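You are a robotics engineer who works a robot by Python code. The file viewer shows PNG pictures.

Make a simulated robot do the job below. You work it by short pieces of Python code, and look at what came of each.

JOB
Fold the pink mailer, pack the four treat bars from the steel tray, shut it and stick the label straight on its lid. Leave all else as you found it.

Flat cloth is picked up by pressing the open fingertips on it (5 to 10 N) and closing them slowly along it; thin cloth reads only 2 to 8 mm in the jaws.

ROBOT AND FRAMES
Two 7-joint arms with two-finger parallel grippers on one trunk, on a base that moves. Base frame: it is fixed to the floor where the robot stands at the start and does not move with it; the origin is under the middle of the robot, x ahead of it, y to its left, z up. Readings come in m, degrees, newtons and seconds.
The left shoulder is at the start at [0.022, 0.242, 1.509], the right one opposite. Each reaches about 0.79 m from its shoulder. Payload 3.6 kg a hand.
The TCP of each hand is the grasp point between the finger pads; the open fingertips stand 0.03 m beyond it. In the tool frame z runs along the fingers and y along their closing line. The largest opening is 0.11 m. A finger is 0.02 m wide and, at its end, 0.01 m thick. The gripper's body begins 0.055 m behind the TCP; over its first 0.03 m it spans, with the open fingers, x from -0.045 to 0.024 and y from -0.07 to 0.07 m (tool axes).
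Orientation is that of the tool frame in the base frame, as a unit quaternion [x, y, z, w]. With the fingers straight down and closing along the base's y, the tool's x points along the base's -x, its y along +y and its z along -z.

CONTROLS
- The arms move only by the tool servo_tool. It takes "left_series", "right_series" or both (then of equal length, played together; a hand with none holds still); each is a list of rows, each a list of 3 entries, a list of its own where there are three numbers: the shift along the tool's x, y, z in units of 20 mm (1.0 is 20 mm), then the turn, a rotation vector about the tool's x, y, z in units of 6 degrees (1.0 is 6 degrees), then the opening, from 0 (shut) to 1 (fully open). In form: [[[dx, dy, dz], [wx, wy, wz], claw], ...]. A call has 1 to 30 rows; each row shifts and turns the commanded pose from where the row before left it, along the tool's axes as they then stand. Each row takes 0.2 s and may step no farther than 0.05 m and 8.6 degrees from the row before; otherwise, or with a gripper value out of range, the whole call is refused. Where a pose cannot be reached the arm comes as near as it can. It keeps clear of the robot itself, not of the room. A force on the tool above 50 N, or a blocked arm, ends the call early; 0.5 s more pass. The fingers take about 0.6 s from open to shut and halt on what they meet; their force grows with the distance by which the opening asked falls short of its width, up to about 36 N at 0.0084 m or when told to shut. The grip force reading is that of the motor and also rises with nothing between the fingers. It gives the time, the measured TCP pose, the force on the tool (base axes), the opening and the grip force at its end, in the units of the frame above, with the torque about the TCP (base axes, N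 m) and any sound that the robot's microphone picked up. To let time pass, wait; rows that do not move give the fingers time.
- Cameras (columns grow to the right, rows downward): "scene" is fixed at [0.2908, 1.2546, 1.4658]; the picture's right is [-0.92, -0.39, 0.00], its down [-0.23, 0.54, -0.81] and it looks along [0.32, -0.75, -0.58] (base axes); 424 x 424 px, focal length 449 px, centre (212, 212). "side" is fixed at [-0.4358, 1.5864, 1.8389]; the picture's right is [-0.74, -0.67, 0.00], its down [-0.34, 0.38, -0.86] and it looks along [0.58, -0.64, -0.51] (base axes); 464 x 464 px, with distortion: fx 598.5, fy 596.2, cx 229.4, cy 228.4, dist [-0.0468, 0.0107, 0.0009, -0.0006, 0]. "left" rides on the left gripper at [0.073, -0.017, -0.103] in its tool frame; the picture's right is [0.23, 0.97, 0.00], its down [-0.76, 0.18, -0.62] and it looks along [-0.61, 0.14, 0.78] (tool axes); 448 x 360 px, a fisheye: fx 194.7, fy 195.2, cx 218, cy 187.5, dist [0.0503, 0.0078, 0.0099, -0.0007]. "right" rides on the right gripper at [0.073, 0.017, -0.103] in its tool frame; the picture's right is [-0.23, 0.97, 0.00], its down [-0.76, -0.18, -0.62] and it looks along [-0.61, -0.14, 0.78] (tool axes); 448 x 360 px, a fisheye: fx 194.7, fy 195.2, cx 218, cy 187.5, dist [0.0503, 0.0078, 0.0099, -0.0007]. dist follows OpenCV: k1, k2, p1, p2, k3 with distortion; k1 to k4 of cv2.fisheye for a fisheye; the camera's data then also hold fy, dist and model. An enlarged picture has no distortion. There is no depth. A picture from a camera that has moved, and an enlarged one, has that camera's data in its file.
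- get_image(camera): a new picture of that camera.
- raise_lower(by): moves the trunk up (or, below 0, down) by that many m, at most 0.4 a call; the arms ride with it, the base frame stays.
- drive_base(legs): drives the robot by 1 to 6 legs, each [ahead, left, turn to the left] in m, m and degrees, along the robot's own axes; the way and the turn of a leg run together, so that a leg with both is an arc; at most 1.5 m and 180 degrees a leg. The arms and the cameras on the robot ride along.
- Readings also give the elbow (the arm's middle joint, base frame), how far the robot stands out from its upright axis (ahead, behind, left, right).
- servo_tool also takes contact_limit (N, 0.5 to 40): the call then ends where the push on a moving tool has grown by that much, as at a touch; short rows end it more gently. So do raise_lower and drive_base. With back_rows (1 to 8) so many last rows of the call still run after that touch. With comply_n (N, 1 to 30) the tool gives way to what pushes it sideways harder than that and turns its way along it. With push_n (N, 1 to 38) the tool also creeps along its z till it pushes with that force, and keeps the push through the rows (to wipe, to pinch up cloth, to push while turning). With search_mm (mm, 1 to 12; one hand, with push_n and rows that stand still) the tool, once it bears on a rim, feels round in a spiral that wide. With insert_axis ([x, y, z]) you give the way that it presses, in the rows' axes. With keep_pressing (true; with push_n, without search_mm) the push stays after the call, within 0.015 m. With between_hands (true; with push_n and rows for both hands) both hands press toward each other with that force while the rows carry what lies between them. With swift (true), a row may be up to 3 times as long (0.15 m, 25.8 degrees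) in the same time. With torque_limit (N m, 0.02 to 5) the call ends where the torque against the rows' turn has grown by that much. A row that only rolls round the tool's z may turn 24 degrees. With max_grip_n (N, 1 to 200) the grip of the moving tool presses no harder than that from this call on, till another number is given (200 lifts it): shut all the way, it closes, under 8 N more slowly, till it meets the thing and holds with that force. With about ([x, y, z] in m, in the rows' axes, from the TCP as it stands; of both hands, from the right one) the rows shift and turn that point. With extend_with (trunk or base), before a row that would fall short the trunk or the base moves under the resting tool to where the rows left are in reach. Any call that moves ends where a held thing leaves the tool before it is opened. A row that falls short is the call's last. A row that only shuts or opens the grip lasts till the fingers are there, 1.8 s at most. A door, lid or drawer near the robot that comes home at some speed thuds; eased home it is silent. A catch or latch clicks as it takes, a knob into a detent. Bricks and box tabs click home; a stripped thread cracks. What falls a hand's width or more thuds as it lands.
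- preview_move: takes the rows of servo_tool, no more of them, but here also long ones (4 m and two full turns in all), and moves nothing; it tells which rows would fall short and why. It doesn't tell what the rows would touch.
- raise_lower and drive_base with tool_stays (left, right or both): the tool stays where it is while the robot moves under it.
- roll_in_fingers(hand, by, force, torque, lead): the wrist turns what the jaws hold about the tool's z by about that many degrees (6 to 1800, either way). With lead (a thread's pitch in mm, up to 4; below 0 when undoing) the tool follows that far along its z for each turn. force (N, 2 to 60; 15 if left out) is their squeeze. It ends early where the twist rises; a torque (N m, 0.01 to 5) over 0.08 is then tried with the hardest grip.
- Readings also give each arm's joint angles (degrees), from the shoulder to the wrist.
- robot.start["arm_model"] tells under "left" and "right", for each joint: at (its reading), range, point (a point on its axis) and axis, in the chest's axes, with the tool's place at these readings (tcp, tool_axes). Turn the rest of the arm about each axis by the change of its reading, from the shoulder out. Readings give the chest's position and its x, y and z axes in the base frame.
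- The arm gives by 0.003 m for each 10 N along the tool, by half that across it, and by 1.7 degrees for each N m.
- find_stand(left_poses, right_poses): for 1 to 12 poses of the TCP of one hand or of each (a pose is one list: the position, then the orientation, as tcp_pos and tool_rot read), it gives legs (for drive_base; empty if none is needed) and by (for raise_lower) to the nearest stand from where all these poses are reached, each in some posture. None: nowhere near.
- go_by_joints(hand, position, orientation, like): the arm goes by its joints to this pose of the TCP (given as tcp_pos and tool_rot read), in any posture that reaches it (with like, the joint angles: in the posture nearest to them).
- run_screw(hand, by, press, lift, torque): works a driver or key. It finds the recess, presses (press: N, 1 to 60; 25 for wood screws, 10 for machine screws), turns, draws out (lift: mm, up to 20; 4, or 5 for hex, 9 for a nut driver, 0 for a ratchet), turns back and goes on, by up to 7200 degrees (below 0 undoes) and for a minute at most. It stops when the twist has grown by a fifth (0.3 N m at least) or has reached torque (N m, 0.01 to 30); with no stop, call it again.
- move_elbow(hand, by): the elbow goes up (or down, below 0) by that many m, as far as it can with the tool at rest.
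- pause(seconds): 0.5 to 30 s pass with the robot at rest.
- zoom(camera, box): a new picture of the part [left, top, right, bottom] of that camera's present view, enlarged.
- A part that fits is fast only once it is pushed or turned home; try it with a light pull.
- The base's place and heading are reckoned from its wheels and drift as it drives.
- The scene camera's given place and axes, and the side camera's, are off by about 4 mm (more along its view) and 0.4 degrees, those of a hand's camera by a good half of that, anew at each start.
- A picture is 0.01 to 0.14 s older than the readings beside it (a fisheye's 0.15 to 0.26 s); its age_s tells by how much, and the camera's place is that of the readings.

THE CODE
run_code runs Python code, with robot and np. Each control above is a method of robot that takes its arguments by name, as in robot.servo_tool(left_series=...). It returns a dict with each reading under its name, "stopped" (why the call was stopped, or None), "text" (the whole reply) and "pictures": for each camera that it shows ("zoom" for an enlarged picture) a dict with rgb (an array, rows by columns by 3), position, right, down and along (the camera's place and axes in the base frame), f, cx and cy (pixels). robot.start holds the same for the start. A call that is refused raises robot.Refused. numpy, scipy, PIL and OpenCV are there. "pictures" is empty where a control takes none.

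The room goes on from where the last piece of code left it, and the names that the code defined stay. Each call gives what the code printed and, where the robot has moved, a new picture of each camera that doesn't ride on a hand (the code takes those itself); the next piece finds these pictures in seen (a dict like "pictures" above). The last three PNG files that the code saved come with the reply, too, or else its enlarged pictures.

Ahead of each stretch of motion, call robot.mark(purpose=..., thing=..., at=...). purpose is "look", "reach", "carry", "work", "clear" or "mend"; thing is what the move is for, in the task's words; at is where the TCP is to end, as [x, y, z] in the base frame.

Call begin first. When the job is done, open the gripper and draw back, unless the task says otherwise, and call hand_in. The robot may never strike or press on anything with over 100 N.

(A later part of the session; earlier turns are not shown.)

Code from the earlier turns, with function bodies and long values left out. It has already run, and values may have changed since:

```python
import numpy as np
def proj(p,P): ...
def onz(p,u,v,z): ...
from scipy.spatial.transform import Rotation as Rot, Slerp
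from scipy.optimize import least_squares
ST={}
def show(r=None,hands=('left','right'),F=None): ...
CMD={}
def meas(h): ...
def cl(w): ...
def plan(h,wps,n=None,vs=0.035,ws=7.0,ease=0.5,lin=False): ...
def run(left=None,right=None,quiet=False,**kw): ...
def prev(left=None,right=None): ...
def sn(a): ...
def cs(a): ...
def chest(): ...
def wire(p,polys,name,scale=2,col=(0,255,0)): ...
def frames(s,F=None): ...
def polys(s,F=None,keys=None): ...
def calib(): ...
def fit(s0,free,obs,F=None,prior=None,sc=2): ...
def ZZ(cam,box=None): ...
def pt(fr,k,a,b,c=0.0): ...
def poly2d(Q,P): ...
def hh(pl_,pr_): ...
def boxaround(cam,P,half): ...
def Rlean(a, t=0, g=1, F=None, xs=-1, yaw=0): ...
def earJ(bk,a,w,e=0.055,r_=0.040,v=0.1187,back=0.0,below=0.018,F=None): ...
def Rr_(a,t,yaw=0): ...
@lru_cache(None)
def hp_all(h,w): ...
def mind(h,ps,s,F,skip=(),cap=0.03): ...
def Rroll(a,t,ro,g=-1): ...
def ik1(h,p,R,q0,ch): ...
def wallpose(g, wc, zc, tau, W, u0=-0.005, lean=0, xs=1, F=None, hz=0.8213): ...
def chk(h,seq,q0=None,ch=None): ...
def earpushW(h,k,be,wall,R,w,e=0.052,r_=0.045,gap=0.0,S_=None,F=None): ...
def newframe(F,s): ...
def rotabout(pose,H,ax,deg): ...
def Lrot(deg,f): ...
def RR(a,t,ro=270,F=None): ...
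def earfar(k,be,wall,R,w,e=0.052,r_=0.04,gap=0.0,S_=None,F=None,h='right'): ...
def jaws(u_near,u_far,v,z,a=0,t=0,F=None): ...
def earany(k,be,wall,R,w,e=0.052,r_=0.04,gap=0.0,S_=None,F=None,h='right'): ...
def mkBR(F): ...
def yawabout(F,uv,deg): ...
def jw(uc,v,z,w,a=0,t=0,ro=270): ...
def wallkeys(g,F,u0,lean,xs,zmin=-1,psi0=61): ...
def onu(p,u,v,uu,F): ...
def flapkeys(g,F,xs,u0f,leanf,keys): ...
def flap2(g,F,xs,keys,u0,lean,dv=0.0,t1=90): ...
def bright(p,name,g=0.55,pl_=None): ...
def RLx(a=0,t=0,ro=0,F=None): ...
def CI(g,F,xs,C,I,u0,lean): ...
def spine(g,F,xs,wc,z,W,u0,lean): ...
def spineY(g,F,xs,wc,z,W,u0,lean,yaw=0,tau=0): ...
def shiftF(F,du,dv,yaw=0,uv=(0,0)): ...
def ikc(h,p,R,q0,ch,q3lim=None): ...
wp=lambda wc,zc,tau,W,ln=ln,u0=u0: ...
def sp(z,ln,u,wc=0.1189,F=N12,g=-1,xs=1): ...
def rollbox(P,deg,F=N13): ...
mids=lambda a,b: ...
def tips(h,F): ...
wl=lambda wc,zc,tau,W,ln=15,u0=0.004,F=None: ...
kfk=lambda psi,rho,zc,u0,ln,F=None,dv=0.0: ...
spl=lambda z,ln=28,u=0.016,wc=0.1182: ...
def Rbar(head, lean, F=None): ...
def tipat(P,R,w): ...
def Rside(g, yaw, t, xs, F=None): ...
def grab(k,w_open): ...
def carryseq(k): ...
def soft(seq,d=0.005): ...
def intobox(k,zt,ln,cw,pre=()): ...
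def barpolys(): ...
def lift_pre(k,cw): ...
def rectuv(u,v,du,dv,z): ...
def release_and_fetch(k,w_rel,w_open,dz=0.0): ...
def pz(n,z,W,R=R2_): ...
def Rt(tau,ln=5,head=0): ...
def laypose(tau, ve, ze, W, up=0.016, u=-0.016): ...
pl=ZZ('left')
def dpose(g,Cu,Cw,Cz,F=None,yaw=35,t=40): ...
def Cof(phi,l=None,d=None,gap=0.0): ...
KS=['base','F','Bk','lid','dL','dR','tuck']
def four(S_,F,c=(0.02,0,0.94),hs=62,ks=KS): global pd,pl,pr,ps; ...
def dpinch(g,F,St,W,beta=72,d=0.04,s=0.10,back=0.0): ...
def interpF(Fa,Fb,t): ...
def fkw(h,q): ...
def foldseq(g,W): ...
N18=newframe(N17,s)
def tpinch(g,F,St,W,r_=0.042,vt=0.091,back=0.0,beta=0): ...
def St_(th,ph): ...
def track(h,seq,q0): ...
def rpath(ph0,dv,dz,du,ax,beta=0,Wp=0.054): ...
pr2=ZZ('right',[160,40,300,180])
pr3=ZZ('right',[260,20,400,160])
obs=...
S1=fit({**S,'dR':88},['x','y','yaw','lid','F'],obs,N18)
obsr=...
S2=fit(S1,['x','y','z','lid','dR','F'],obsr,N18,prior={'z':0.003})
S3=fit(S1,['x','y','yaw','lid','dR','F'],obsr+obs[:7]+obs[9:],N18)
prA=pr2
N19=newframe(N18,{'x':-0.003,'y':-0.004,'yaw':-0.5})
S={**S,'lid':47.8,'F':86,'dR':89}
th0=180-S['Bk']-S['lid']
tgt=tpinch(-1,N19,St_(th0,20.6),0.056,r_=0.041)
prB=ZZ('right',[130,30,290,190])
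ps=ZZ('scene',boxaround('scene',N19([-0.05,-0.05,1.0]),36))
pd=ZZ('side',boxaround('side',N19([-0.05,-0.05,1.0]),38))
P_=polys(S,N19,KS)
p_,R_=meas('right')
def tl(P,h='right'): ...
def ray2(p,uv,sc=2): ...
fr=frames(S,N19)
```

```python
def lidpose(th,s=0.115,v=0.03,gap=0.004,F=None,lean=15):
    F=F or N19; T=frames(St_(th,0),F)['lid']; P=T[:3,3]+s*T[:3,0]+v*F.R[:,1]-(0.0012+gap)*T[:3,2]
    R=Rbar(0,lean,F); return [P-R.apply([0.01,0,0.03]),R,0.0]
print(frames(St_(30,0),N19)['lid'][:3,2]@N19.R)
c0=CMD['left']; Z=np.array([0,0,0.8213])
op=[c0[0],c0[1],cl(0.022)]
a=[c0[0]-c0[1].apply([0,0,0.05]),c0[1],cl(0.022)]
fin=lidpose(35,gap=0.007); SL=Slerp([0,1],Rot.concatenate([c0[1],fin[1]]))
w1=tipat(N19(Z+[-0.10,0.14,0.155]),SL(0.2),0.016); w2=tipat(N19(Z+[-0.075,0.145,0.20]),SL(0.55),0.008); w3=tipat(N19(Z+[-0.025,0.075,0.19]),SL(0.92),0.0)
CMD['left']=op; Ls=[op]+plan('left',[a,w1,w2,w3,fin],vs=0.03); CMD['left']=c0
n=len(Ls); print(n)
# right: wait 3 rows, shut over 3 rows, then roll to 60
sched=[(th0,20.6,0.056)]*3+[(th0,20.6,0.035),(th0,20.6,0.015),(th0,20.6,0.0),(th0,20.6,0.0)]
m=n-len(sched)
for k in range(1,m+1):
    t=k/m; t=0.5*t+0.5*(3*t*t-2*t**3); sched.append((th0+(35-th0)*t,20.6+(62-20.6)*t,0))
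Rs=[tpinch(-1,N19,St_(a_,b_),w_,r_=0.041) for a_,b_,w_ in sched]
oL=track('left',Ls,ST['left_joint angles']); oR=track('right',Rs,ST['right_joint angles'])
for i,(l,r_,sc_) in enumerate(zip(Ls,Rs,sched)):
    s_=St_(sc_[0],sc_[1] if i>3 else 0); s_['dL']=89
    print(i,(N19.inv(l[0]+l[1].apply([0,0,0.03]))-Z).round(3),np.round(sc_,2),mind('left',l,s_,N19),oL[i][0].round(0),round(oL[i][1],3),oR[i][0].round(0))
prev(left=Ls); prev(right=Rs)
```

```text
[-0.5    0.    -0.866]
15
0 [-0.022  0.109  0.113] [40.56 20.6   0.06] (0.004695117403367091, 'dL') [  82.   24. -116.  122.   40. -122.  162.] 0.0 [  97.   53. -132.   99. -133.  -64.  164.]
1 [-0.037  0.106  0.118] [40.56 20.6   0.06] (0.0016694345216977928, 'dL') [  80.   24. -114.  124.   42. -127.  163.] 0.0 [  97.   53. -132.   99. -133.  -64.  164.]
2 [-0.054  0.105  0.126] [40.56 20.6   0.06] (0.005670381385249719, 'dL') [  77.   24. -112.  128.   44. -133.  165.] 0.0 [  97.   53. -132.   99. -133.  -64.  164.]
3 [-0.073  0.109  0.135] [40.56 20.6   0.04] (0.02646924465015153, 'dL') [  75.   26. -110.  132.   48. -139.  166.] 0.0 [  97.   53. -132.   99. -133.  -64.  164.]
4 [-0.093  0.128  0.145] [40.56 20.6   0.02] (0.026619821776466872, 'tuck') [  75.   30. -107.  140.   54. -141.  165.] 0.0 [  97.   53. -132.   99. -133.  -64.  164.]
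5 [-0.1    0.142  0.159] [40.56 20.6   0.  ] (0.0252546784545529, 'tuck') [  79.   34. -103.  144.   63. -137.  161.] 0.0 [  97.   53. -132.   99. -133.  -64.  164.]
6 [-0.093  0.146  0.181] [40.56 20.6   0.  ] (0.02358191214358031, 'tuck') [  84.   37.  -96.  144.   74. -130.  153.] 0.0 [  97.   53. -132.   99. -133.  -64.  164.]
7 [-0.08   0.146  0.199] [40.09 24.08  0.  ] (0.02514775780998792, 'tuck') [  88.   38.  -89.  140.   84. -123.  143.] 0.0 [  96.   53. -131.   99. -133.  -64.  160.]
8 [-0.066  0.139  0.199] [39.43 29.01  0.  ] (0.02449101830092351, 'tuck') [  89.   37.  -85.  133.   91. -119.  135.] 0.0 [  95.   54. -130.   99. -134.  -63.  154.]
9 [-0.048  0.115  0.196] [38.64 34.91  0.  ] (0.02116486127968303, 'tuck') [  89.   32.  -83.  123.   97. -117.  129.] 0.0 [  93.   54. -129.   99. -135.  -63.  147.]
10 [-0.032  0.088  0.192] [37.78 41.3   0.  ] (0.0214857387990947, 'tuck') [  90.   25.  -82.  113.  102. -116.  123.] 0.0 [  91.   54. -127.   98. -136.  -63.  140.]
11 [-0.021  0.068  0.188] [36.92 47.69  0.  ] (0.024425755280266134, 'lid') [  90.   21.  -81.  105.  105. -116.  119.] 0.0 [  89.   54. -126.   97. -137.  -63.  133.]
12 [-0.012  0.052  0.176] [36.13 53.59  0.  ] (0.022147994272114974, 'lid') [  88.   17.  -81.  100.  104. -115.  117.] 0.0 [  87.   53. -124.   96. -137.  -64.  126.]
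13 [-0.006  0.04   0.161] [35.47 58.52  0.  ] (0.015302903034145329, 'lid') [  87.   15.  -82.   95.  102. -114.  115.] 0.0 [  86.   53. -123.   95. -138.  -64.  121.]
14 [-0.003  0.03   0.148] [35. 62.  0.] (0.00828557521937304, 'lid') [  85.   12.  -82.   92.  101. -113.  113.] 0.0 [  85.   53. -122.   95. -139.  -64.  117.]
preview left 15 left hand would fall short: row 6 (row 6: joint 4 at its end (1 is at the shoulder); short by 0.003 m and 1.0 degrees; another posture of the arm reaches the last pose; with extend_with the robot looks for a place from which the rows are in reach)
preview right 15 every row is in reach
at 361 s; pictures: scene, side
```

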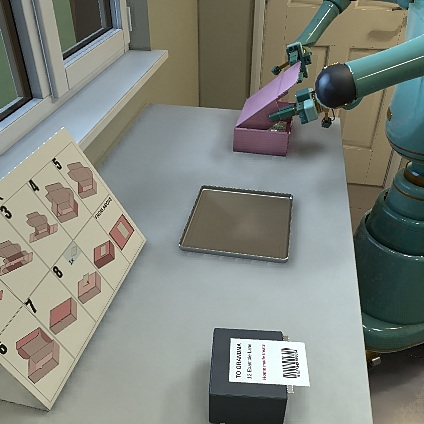

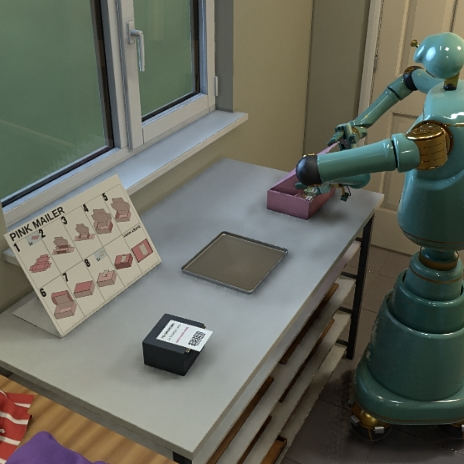

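```python
w1=tipat(N19(Z+[-0.080,0.148,0.152]),SL(0.22),0.016); w2=tipat(N19(Z+[-0.06,0.15,0.195]),SL(0.55),0.008); w3=tipat(N19(Z+[-0.02,0.075,0.19]),SL(0.92),0.0)
CMD['left']=op; Ls=[op]+plan('left',[a,w1,w2,w3,fin],n=15); CMD['left']=c0
n=len(Ls)
sched=[(th0,20.6,0.056)]*3+[(th0,20.6,0.035),(th0,20.6,0.015),(th0,20.6,0.0),(th0,20.6,0.0),(th0,20.6,0.0)]
m=n-len(sched)
for k in range(1,m+1):
    t=k/m; t=0.5*t+0.5*(3*t*t-2*t**3); sched.append((th0+(35-th0)*t,20.6+(62-20.6)*t,0))
Rs=[tpinch(-1,N19,St_(a_,b_),w_,r_=0.041) for a_,b_,w_ in sched]
oL=track('left',Ls,ST['left_joint angles'])
for i,(l,r_,sc_) in enumerate(zip(Ls,Rs,sched)):
    s_=St_(sc_[0],sc_[1] if i>3 else 0); s_['dL']=89
    print(i,(N19.inv(l[0]+l[1].apply([0,0,0.03]))-Z).round(3),np.round(sc_,2),mind('left',l,s_,N19),oL[i][0].round(0),round(oL[i][1],3))
prev(left=Ls)
```

```text
0 [-0.022  0.109  0.113] [40.56 20.6   0.06] (0.004695117403367091, 'dL') [  82.   24. -116.  122.   40. -122.  162.] 0.0
1 [-0.039  0.106  0.118] [40.56 20.6   0.06] (0.001737397362158051, 'dL') [  79.   24. -114.  125.   42. -128.  164.] 0.0
2 [-0.056  0.105  0.126] [40.56 20.6   0.06] (0.007424457320343682, 'dL') [  77.   24. -112.  128.   44. -134.  165.] 0.0
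3 [-0.069  0.108  0.134] [40.56 20.6   0.04] (0.023132854641177442, 'dL') [  75.   25. -110.  132.   47. -139.  166.] 0.0
4 [-0.077  0.126  0.142] [40.56 20.6   0.02] (0.022382423787080073, 'tuck') [  78.   30. -109.  137.   51. -135.  163.] 0.0
5 [-0.08   0.147  0.151] [40.56 20.6   0.  ] (0.023990031678338172, 'tuck') [  82.   35. -107.  141.   55. -128.  157.] 0.0
6 [-0.078  0.151  0.167] [40.56 20.6   0.  ] (0.02261530010287567, 'tuck') [  87.   37. -103.  141.   64. -123.  151.] 0.0
7 [-0.07   0.152  0.186] [40.56 20.6   0.  ] (0.02493183360434194, 'tuck') [  91.   39.  -97.  140.   75. -117.  143.] 0.0
8 [-0.061  0.15   0.195] [40.09 24.08  0.  ] (0.03, None) [  94.   39.  -93.  135.   83. -112.  135.] 0.0
9 [-0.049  0.138  0.193] [39.43 29.01  0.  ] (0.022980894073024154, 'tuck') [  94.   37.  -91.  129.   89. -109.  129.] 0.0
10 [-0.036  0.113  0.192] [38.64 34.91  0.  ] (0.018230791057021356, 'tuck') [  95.   31.  -90.  120.   96. -108.  124.] 0.0
11 [-0.025  0.087  0.191] [37.78 41.3   0.  ] (0.022038244507676445, 'lid') [  95.   25.  -88.  111.  102. -108.  120.] 0.0
12 [-0.017  0.068  0.188] [36.92 47.69  0.  ] (0.027423155839464, 'lid') [  95.   21.  -88.  104.  105. -108.  117.] 0.0
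13 [-0.01   0.052  0.176] [36.13 53.59  0.  ] (0.023963561976047692, 'lid') [  94.   18.  -88.   99.  105. -108.  115.] 0.0
14 [-0.006  0.04   0.161] [35.47 58.52  0.  ] (0.015966175165249008, 'lid') [  92.   15.  -88.   95.  104. -107.  113.] 0.0
15 [-0.003  0.03   0.148] [35. 62.  0.] (0.008285575219373103, 'lid') [  90.   13.  -88.   92.  102. -106.  111.] 0.0
preview left 16 every row is in reach
at 361 s; pictures: scene, side
```

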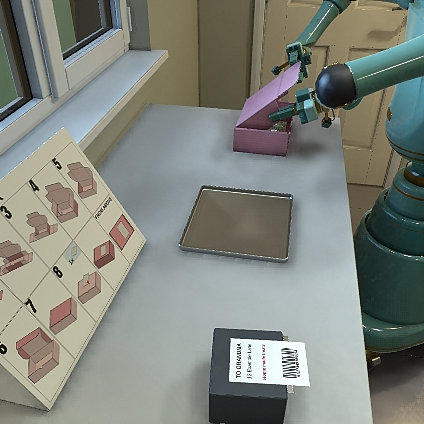

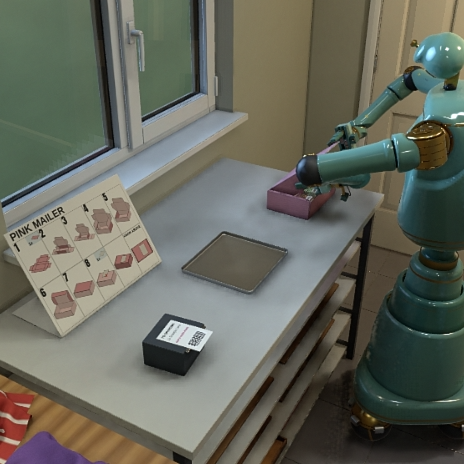

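```python
robot.mark(purpose='work',thing='fold the tuck flap of the pink mailer',at=[float(x) for x in Rs[-1][0]])
r=run(left=Ls,right=Rs,quiet=True); show(F=N19); print(r.get('heard'))
for h in('left','right'): print('err',(meas(h)[0]-CMD[h][0])@N19.R*1000,np.degrees((CMD[h][1].inv()*meas(h)[1]).as_rotvec()))
S={**St_(35,62),'dL':89}
four(S,N19,c=(-0.0,0,0.92))
```

```text
t 364.8 stopped: None
  left tcp(box) [-0.0111  0.0297  1.0054] F [-1.3381 11.8148 14.    ] T [0.3005 0.0707 0.    ] w 0.0 gf 27.7 
     q [82.6, 11.7, -77.5, 91.8, 101.9, -119.0, 114.6] elbow [0.4546, 0.2254, 1.1478]
  right tcp(box) [-0.0844 -0.127   0.9605] F [  0.1895 -10.4544  -3.5   ] T [-0.6505  0.41   -0.62  ] w 0.0023 gf 36.0 
     q [85.8, 53.9, -123.7, 95.5, -139.7, -61.7, 117.8] elbow [0.5177, -0.5375, 1.1626]
None
err [-0.5342 -0.2814  6.6996] [-0.6911  0.491   0.1889]
err [ 1.4649 -5.9932 -3.8361] [-2.3073 -0.1235  1.3555]
at 365 s; pictures: scene, side, lr.png, a.png, b.png
```

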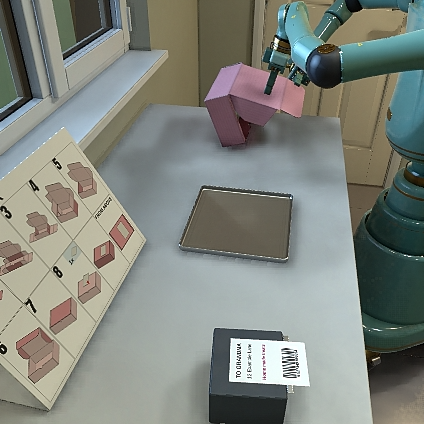

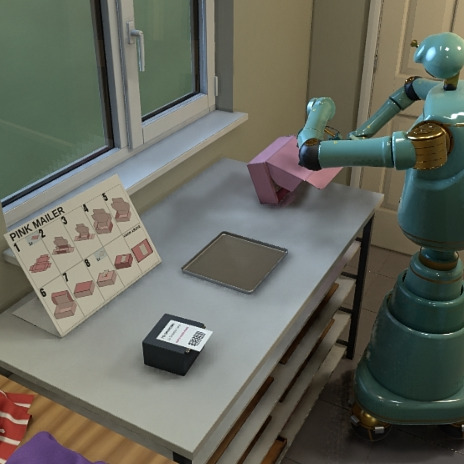

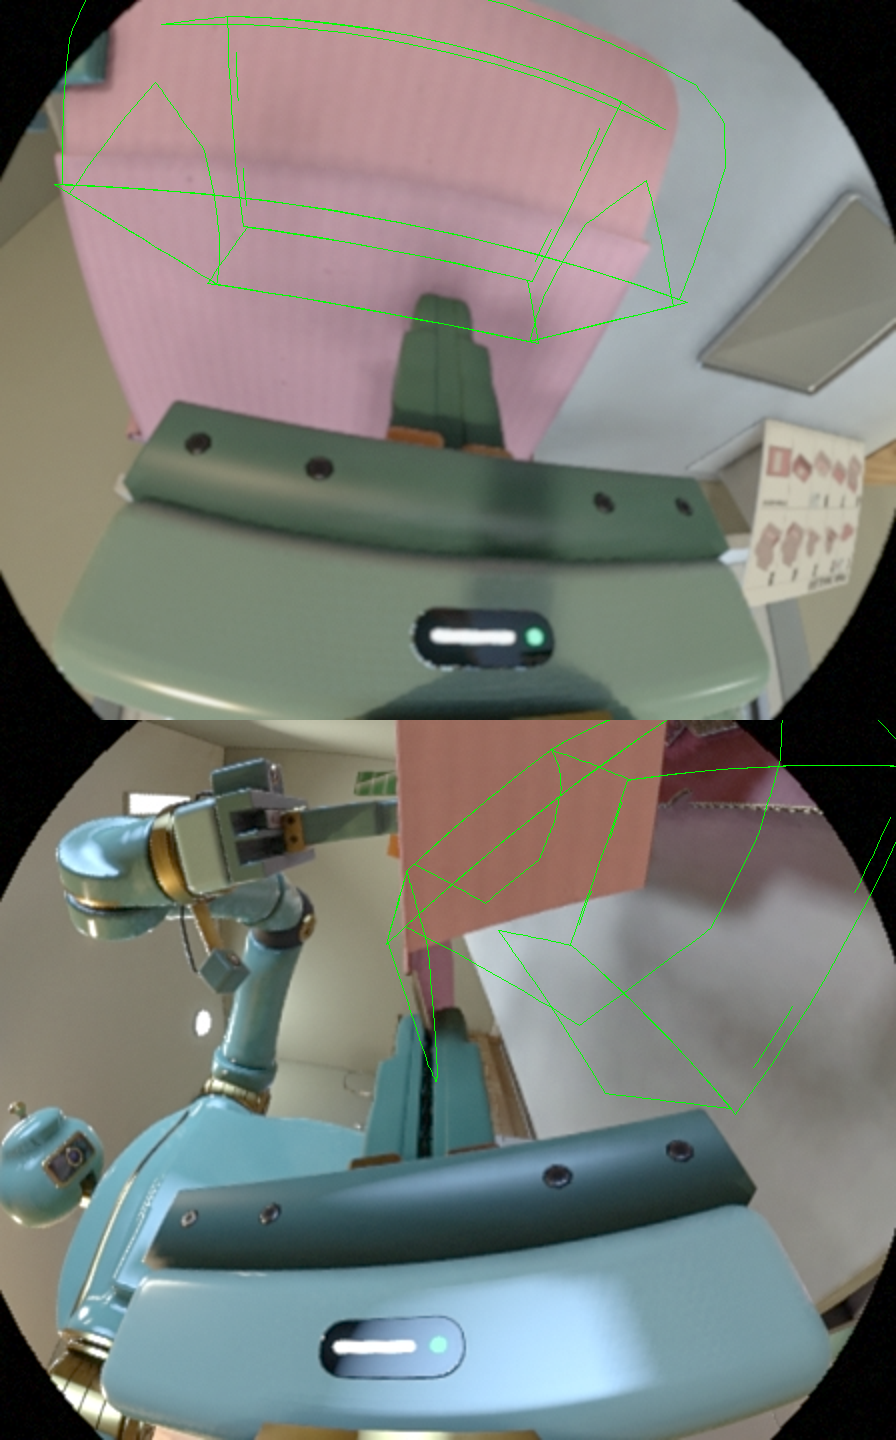

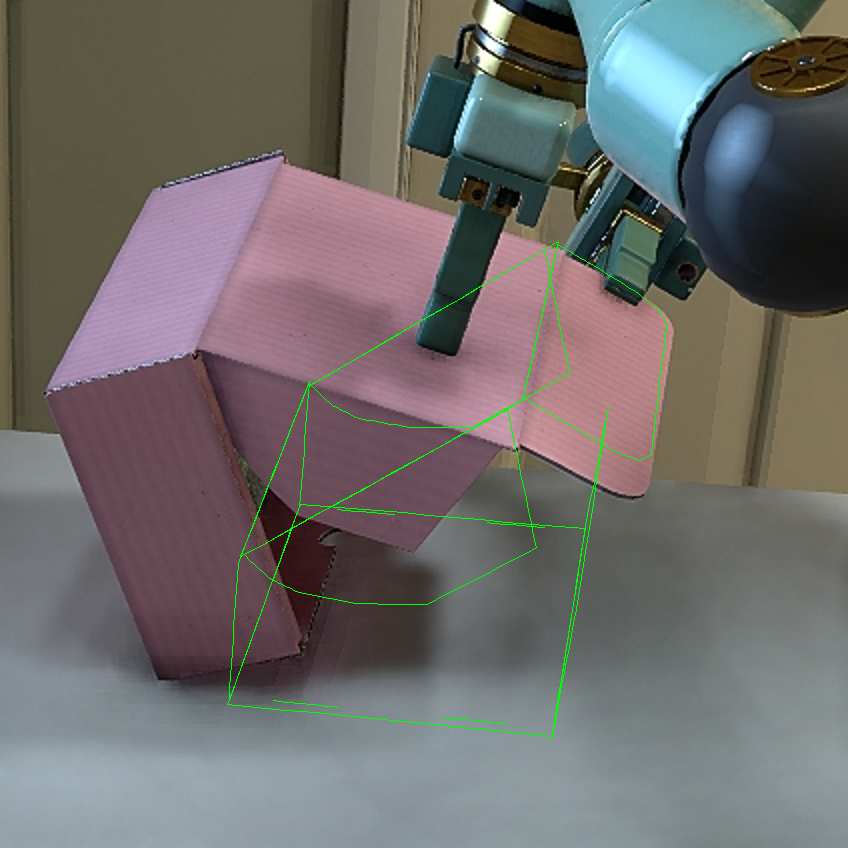

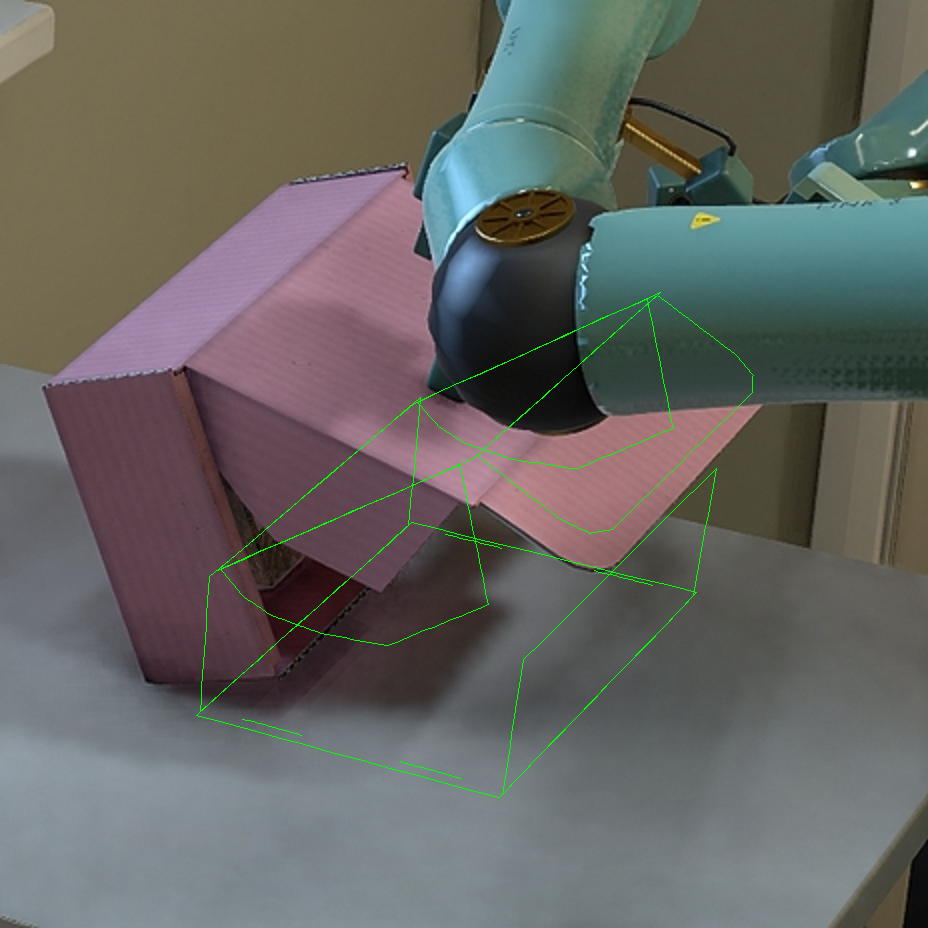

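```python
obs=[(ps,'base',(-0.08,0.124),(160,680)),(ps,'base',(0.08,0.124),(46,393)),(ps,'base',(0.08,-0.124),(158,188)),(ps,'Bk',(0.074,0.12),(198,353)),(ps,'Bk',(0.074,-0.12),(284,152)),(ps,'F',(0.073,-0.12),(302,654)),(ps,'lid',(0.156,0.112),(517,451)),(ps,'lid',(0.156,-0.112),(563,251)),(ps,'tuck',(0.068,0.088),(649,474)),(ps,'dL',(0.0655,-0.126),(414,551)),
     (pd,'base',(-0.08,0.124),(146,683)),(pd,'base',(0.08,0.124),(44,387)),(pd,'base',(0.08,-0.124),(287,184)),(pd,'Bk',(0.074,0.12),(184,370)),(pd,'Bk',(0.074,-0.12),(406,165)),(pd,'F',(0.073,-0.12),(281,680)),(pd,'lid',(0.156,0.112),(474,505)),(pd,'dL',(0.0655,-0.126),(383,592)),
     (pl,'lid',(0.156,0.112),(647,245)),(pl,'lid',(0.156,-0.112),(55,155))]
Sx=fit({**S,'x':0.14,'z':0.89,'pitch':-62,'lid':42,'tuck':12},['x','y','z','yaw','pitch','roll','lid','tuck','dL','F'],obs,N19,prior={'x':0.2,'z':0.2})
fr=frames(Sx,N19)
for nm,k,ab in(('E L','base',(-0.08,0.124)),('E R','base',(-0.08,-0.124)),('H L','lid',(0,0.112)),('H R','lid',(0,-0.112)),('C L','tuck',(0,0.108)),('C R','tuck',(0,-0.108)),('tip','tuck',(0.068,0)),('Ftop','F',(0.073,0))):
    print(nm,(N19.inv(pt(fr,k,*ab))-Z).round(4))
print('crease in right tool',tl(pt(fr,'tuck',0,-0.108)))
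pL,RL=meas('left'); T=fr['lid']
for x_ in(0.01,-0.01): print('left tip in lid',((pL+RL.apply([x_,0,0.03])-T[:3,3])@T[:3,:3]).round(4))
ps2=ZZ('scene',boxaround('scene',N19([0.09,0.05,0.87]),36)); pd2=ZZ('side',boxaround('side',N19([0.09,0.05,0.87]),38))
bright(ps2,'a.png',0.6); bright(pd2,'b.png',0.6); wire(ps,polys(Sx,N19,KS),'c.png')
p0=ZZ('scene')
for uv in((100,188),(128,140),(146,106),(340,118),(352,250)): print(uv,N19.inv(onz(p0,*uv,0.82)).round(3))
```

```text
{'x': 0.1408, 'y': -0.0164, 'z': 0.9048, 'yaw': 11.7, 'pitch': -69.4, 'roll': -13.8, 'lid': 32.3, 'tuck': 1.4, 'dL': 87.6, 'F': 84.9}
res mm [1.5 1.  0.5 1.8 3.2 0.9 0.  2.1 4.7 0.4 2.5 1.  1.2 3.  2.9 0.8 0.8 0.7 2.2 2.7]
E L [ 0.1162  0.1002 -0.0009]
E R [ 0.1109 -0.1442  0.0197]
H L [0.101  0.103  0.1713]
H R [ 0.0963 -0.1177  0.1898]
C L [-0.0488  0.0992  0.1346]
C R [-0.0534 -0.1136  0.1525]
tip [-0.116  -0.0073  0.1258]
Ftop [ 0.0438 -0.019   0.0279]
crease in right tool [0.0337 0.0009 0.0134]
left tip in lid [ 0.1154  0.0372 -0.0029]
left tip in lid [ 0.0954  0.0372 -0.0031]
(100, 188) [0.393 0.405 0.82 ]
(128, 140) [0.421 0.118 0.82 ]
(146, 106) [ 0.455 -0.162  0.82 ]
(340, 118) [-0.246 -0.202  0.82 ]
(352, 250) [-0.256  0.529  0.82 ]
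at 365 s; pictures: a.png, b.png, c.png
```

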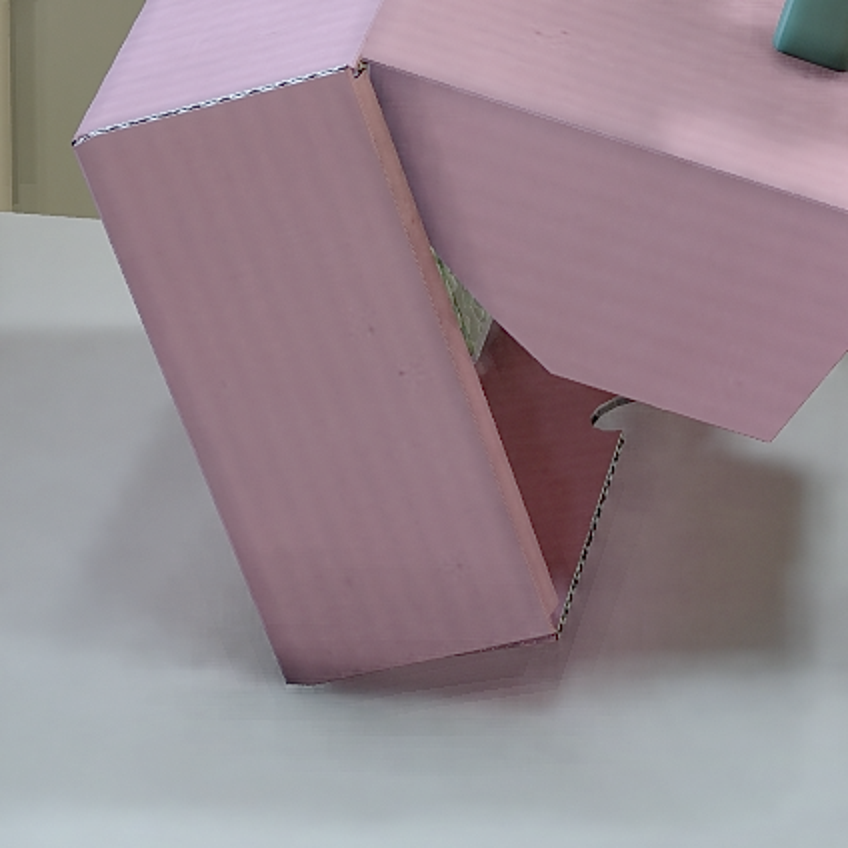

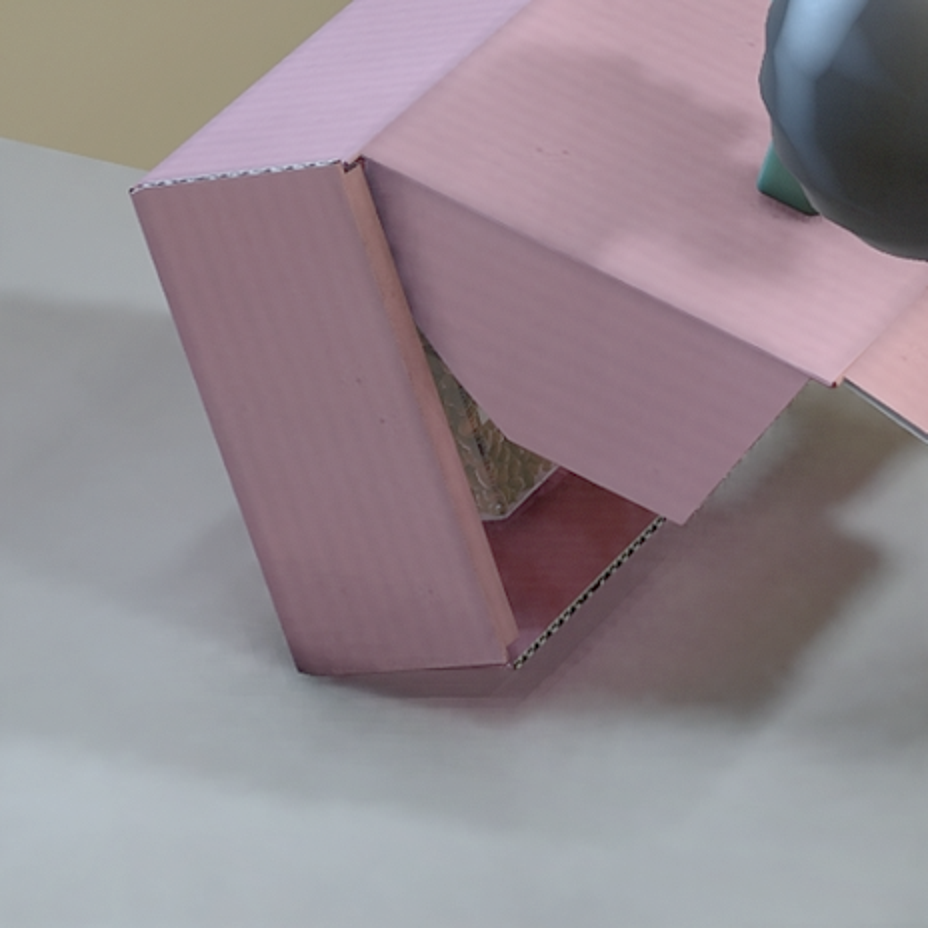

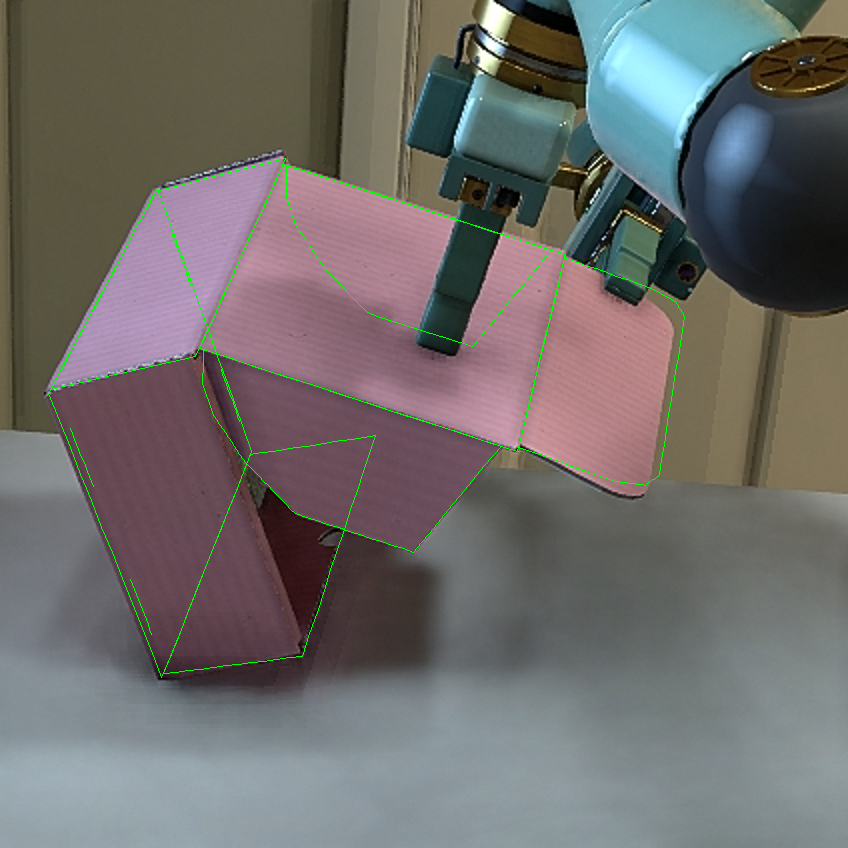

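```python
obs2=[x for x in obs if x[1]!='tuck']+[(ps,'tuck',(0.048,0.108),(612,491)),(ps,'tuck',(0.062,0.102),(637,496)),(pd,'tuck',(0.048,0.108),(571,565)),(pd,'tuck',(0.062,0.102),(604,569))]
Sx=fit(Sx,['x','y','z','yaw','pitch','roll','lid','tuck','dL','F'],obs2,N19,prior={'x':0.2,'z':0.2})
def rp(Cu,Cz,psi,W=0.0,v=-0.093,r_=0.036,F=None):
    F=F or N19; et=np.array([-cs(psi),0,sn(psi)]); P=F(Z+np.array([Cu,v,Cz])+r_*et)
    z=F.R[:,1]; x=-(F.R@et); R=Rot.from_matrix(np.stack([x,np.cross(z,x),z],1)); return [P-0.03*z,R,cl(W)]
def boxstate(Eu,pit,opn,ph):
    # front bottom edge at Eu on the table, box pitched by pit (back up), lid opened by opn from shut
    return {**S,'x':Eu+0.0791*cs(pit),'y':-0.002,'z':0.8213+0.0791*sn(pit),'pitch':-pit,'lid':180-S['Bk']-opn,'tuck':ph}
def Cof(s_):
    fr=frames(s_,N19); C=N19.inv(fr['tuck'][:3,3])-Z; et=fr['tuck'][:3,0]@N19.R; return C[0],C[2],np.degrees(np.arctan2(et[2],-et[0]))
for Eu,pit,opn,ph in((0.1135,70,56,8),(0.1135,55,55,6),(0.1135,40,53,4),(0.07,32,52,3),(-0.05,27,50,3),(-0.05,0,54,3)):
    c_=Cof(boxstate(Eu,pit,opn,ph)); q,res,mg=ik1('right',*rp(c_[0],c_[1],min(c_[2],20))[:2],ST['right_joint angles'],chest()); print(Eu,pit,np.round(c_,3),q.round(0),round(res,3))
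print('now cmd',N19.inv(CMD['right'][0])-Z,' meas',N19.inv(meas('right')[0])-Z,' k0',N19.inv(rp(*Cof(boxstate(0.1135,70,56,8)))[0])-Z)
```

```text
{'x': 0.1408, 'y': -0.0161, 'z': 0.9049, 'yaw': 11.9, 'pitch': -69.6, 'roll': -13.8, 'lid': 32.3, 'tuck': 7.2, 'dL': 87.6, 'F': 85.0}
res mm [1.5 1.6 0.6 1.4 3.3 0.9 0.7 2.5 0.6 2.5 1.4 1.3 2.4 3.  0.8 1.5 0.4 1.4 2.3 0.3 1.3 3.3 2.6]
0.1135 70 [ -0.052   0.134 -22.   ] [  82.   51. -123.   90. -137.  -67.  121.] 0.0
0.1135 55 [-0.011  0.17  -6.   ] [  90.   49. -125.   88. -134.  -69.  144.] 0.0
0.1135 40 [0.036 0.191 9.   ] [  95.   43. -128.   79. -129.  -75.  166.] 0.0
0.07 32 [ 0.019  0.198 17.   ] [  98.   46. -129.   85. -130.  -72.  172.] 0.0
-0.05 27 [-0.086  0.196 20.   ] [ 102.   60. -135.  111. -136.  -58.  161.] 0.0
-0.05 0 [ 0.015  0.198 51.   ] [ 102.   45. -136.   86. -124.  -74.  172.] 0.0
now cmd [-0.0859 -0.121   0.143 ]  meas [-0.0844 -0.127   0.1392]  k0 [-0.0849 -0.123   0.1209]
at 365 s; pictures: none, as the robot has not moved
```

```python
for du in(0.193,0.15,0.10):
    Fq=shiftF(N19,du,0); print('du',du)
    for nm,h,ps_ in(('bar','left',tipat(Fq(Z+[-0.01,-0.06,0.02]),Rbar(0,33,Fq),0)),('bar lean20','left',tipat(Fq(Z+[-0.03,-0.06,0.02]),Rbar(0,20,Fq),0)),('lidpress','left',lidpose(35,s=0.07,F=Fq)),('lidflat','left',lidpose(0,F=Fq)),
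                 ('fork','right',rp(du-0.014,0.198,10)),('tuck100','right',tpinch(-1,Fq,St_(21,100),0))):
        q,res,mg=ik1(h,ps_[0],ps_[1],ST[h+'_joint angles'],chest()); print('  ',nm,q.round(0),round(res,3))
```

```text
du 0.193
   bar [ 75. -23. -90.  15.  63. -52.  66.] 0.159
   bar lean20 [ 78. -23. -90.  14.  80. -62.  60.] 0.205
   lidpress [ 89. -16. -82.  11.  91. -73.  48.] 0.253
   lidflat [ 85. -17. -83.  11.  91. -78.  52.] 0.06
   fork [  96.   22. -147.   46.  -97.  -89.  172.] 0.225
   tuck100 [  70.   14. -107.   11. -131. -103.  103.] 0.179
du 0.15
   bar [ 75. -23. -91.  20.  63. -60.  74.] 0.02
   bar lean20 [ 77. -23. -90.  18.  81. -69.  66.] 0.068
   lidpress [ 89. -17. -83.  11.  95. -80.  52.] 0.101
   lidflat [ 81.  -4. -79.  43.  87. -91.  74.] 0.0
   fork [  98.   25. -147.   54.  -99.  -92.  172.] 0.117
   tuck100 [  68.   14. -108.   11. -126. -111.  104.] 0.045
du 0.1
   bar [ 75. -11. -96.  51.  62. -75.  96.] 0.0
   bar lean20 [ 75. -14. -89.  43.  76. -82.  86.] 0.0
   lidpress [ 85.  -5. -77.  40.  90. -95.  73.] 0.0
   lidflat [  77.    5.  -78.   66.   86. -100.   90.] 0.0
   fork [ 101.   29. -146.   63. -104.  -92.  172.] 0.001
   tuck100 [  71.   31. -110.   47. -136.  -90.   87.] 0.0
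at 365 s; pictures: none, as the robot has not moved
```

```python
keys=[(0.1135,69,55.5,8),(0.1135,55,54,6),(0.1135,42,51,4),(0.1135,32,47,2)]
Rw=[rp(*Cof(boxstate(*k))) for k in keys]
# the right commanded pose starts from where it is told now; the left from its commanded pose
cL=CMD['left']; cR=CMD['right']
Rs=plan('right',[Rw[0]],n=4,ease=0.5); CMD['right']=Rs[-1]; Rs+=plan('right',Rw[1:],n=16,ease=0.8); CMD['right']=cR
Lw=[tipat(N19(Z+[-0.008,0.036,0.175]),Rbar(0,15,N19),0),tipat(N19(Z+[-0.04,0.04,0.205]),Rbar(0,18,N19),0),tipat(N19(Z+[-0.10,0.04,0.21]),Rbar(0,24,N19),0),tipat(N19(Z+[-0.135,0.03,0.20]),Rbar(0,26,N19),0)]
Ls=plan('left',Lw,n=11,ease=0.5); Ls=Ls+[Ls[-1]]*(len(Rs)-len(Ls))
oL=track('left',Ls,ST['left_joint angles']); oR=track('right',Rs,ST['right_joint angles'])
KK=np.array(keys); ps_=[Cof(boxstate(*k))[2] for k in keys]
for i,(l,r_) in enumerate(zip(Ls,Rs)):
    ex=-(r_[1].as_matrix()[:,0]@N19.R); psi=np.degrees(np.arctan2(ex[2],-ex[0]))
    k=[np.interp(psi,ps_,KK[:,j]) for j in range(4)]
    print(i,(N19.inv(l[0]+l[1].apply([0,0,0.03]))-Z).round(3),round(psi,1),mind('left',l,boxstate(*k),N19,cap=0.05),oL[i][0].round(0),round(oL[i][1],3),oR[i][0].round(0),round(oR[i][1],3))
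prev(left=Ls); prev(right=Rs)
```

```text
0 [-0.003  0.033  0.159] -25.9 (0.012166119731924637, 'lid') [  83.   12.  -77.   93.  102. -119.  115.] 0.0 [  84.   53. -122.   94. -138.  -65.  118.] 0.0
1 [-0.007  0.036  0.171] -24.2 (0.025212304077318375, 'lid') [  85.   13.  -77.   94.  105. -120.  116.] 0.0 [  83.   52. -123.   92. -138.  -66.  119.] 0.0
2 [-0.014  0.037  0.185] -22.6 (0.039969209745749856, 'lid') [  86.   14.  -77.   97.  107. -121.  119.] 0.0 [  83.   51. -123.   91. -137.  -66.  121.] 0.0
3 [-0.028  0.039  0.199] -21.5 (0.05, None) [  89.   15.  -78.  101.  109. -122.  123.] 0.0 [  82.   51. -123.   90. -137.  -67.  122.] 0.0
4 [-0.044  0.04   0.206] -20.8 (0.05, None) [  90.   16.  -80.  106.  110. -123.  127.] 0.0 [  83.   51. -123.   90. -137.  -67.  123.] 0.0
5 [-0.062  0.041  0.208] -19.5 (0.05, None) [  92.   17.  -81.  112.  110. -123.  133.] 0.0 [  84.   51. -123.   90. -136.  -67.  124.] 0.0
6 [-0.082  0.041  0.209] -17.7 (0.05, None) [  93.   17.  -83.  117.  110. -123.  138.] 0.0 [  85.   51. -124.   90. -136.  -67.  127.] 0.0
7 [-0.099  0.04   0.21 ] -15.5 (0.05, None) [  95.   17.  -85.  121.  110. -124.  143.] 0.0 [  86.   50. -124.   90. -136.  -67.  130.] 0.0
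8 [-0.114  0.037  0.208] -12.9 (0.05, None) [  96.   16.  -87.  124.  110. -124.  148.] 0.0 [  87.   50. -124.   90. -135.  -68.  134.] 0.0
9 [-0.126  0.033  0.204] -10.2 (0.05, None) [  96.   14.  -88.  126.  110. -124.  151.] 0.0 [  88.   50. -125.   89. -135.  -68.  138.] 0.0
10 [-0.135  0.03   0.2  ] -7.3 (0.05, None) [  97.   13.  -90.  127.  109. -124.  154.] 0.0 [  90.   49. -125.   88. -134.  -69.  142.] 0.0
11 [-0.135  0.03   0.2  ] -4.2 (0.05, None) [  97.   13.  -90.  127.  109. -124.  154.] 0.0 [  91.   48. -125.   87. -134.  -70.  147.] 0.0
12 [-0.135  0.03   0.2  ] -1.2 (0.05, None) [  97.   13.  -90.  127.  109. -124.  154.] 0.0 [  92.   47. -125.   85. -133.  -71.  151.] 0.0
13 [-0.135  0.03   0.2  ] 1.7 (0.05, None) [  97.   13.  -90.  127.  109. -124.  154.] 0.0 [  92.   46. -126.   83. -132.  -72.  156.] 0.0
14 [-0.135  0.03   0.2  ] 4.4 (0.05, None) [  97.   13.  -90.  127.  109. -124.  154.] 0.0 [  93.   45. -126.   81. -131.  -73.  160.] 0.0
15 [-0.135  0.03   0.2  ] 7.0 (0.05, None) [  97.   13.  -90.  127.  109. -124.  154.] 0.0 [  93.   44. -126.   79. -131.  -75.  164.] 0.0
16 [-0.135  0.03   0.2  ] 9.2 (0.05, None) [  97.   13.  -90.  127.  109. -124.  154.] 0.0 [  93.   43. -126.   76. -130.  -76.  168.] 0.0
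17 [-0.135  0.03   0.2  ] 11.0 (0.05, None) [  97.   13.  -90.  127.  109. -124.  154.] 0.0 [  93.   42. -126.   74. -129.  -77.  171.] 0.0
18 [-0.135  0.03   0.2  ] 12.3 (0.05, None) [  97.   13.  -90.  127.  109. -124.  154.] 0.0 [  95.   40. -129.   73. -126.  -79.  172.] 0.0
19 [-0.135  0.03   0.2  ] 13.0 (0.05, None) [  97.   13.  -90.  127.  109. -124.  154.] 0.0 [  96.   38. -132.   72. -122.  -81.  172.] 0.0
preview left 20 every row is in reach
preview right 20 every row is in reach
at 365 s; pictures: scene, side
```

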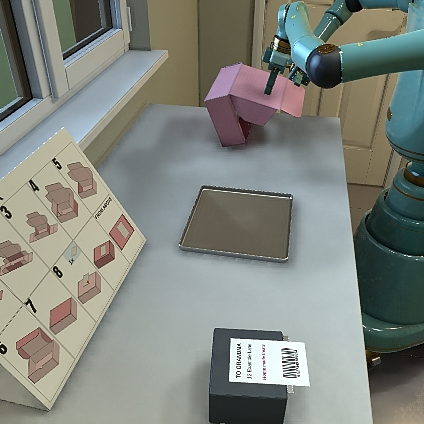

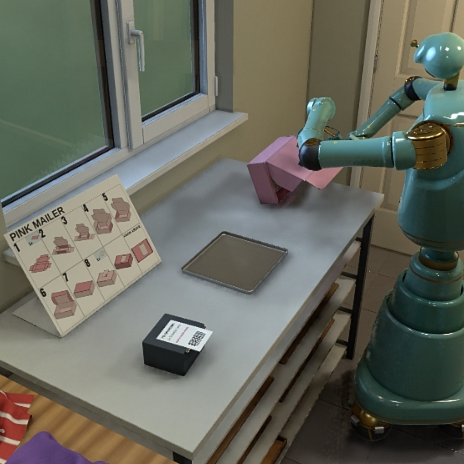

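```python
pre_=[[cL[0]+N19.R@np.array([0,0.001*k,0.003*k]),cL[1],0.0] for k in(1,2)]
CMD['left']=pre_[-1]; Ls=pre_+plan('left',Lw,n=12,ease=0.7); CMD['left']=cL; Ls=Ls+[Ls[-1]]*(len(Rs)-len(Ls))
robot.mark(purpose='mend',thing='tip the pink mailer back onto its floor',at=[float(x) for x in Rs[-1][0]])
r=run(left=Ls,right=Rs,quiet=True); show(F=N19); print(r.get('heard'))
for h in('left','right'): print('err',(meas(h)[0]-CMD[h][0])@N19.R*1000,np.degrees((CMD[h][1].inv()*meas(h)[1]).as_rotvec()))
four(boxstate(*keys[-1]),N19,c=(0.12,0,0.92))
```

```text
t 369.2 stopped: None
  left tcp(box) [-0.1489  0.0297  1.0461] F [-0.6078  0.0234 -0.1   ] T [ 0.0118  0.0078 -0.01  ] w 0.0 gf 27.7 
     q [97.1, 13.3, -89.8, 127.1, 109.8, -123.9, 153.9] elbow [0.4611, 0.2344, 1.2183]
  right tcp(box) [ 0.0236 -0.1204  1.0131] F [ 0.4694 -0.1991  0.7   ] T [ 0.0919 -0.0496 -0.01  ] w 0.0019 gf 35.9 
     q [96.0, 38.0, -131.9, 71.6, -122.2, -80.5, 172.4] elbow [0.5662, -0.4634, 1.195]
None
err [-0.7159 -0.3215 -2.1638] [-0.1774  0.5362  0.0544]
err [ 0.6104  2.587  -1.0042] [-0.2093 -0.2402  0.4063]
at 369 s; pictures: scene, side, lr.png, a.png, b.png
```

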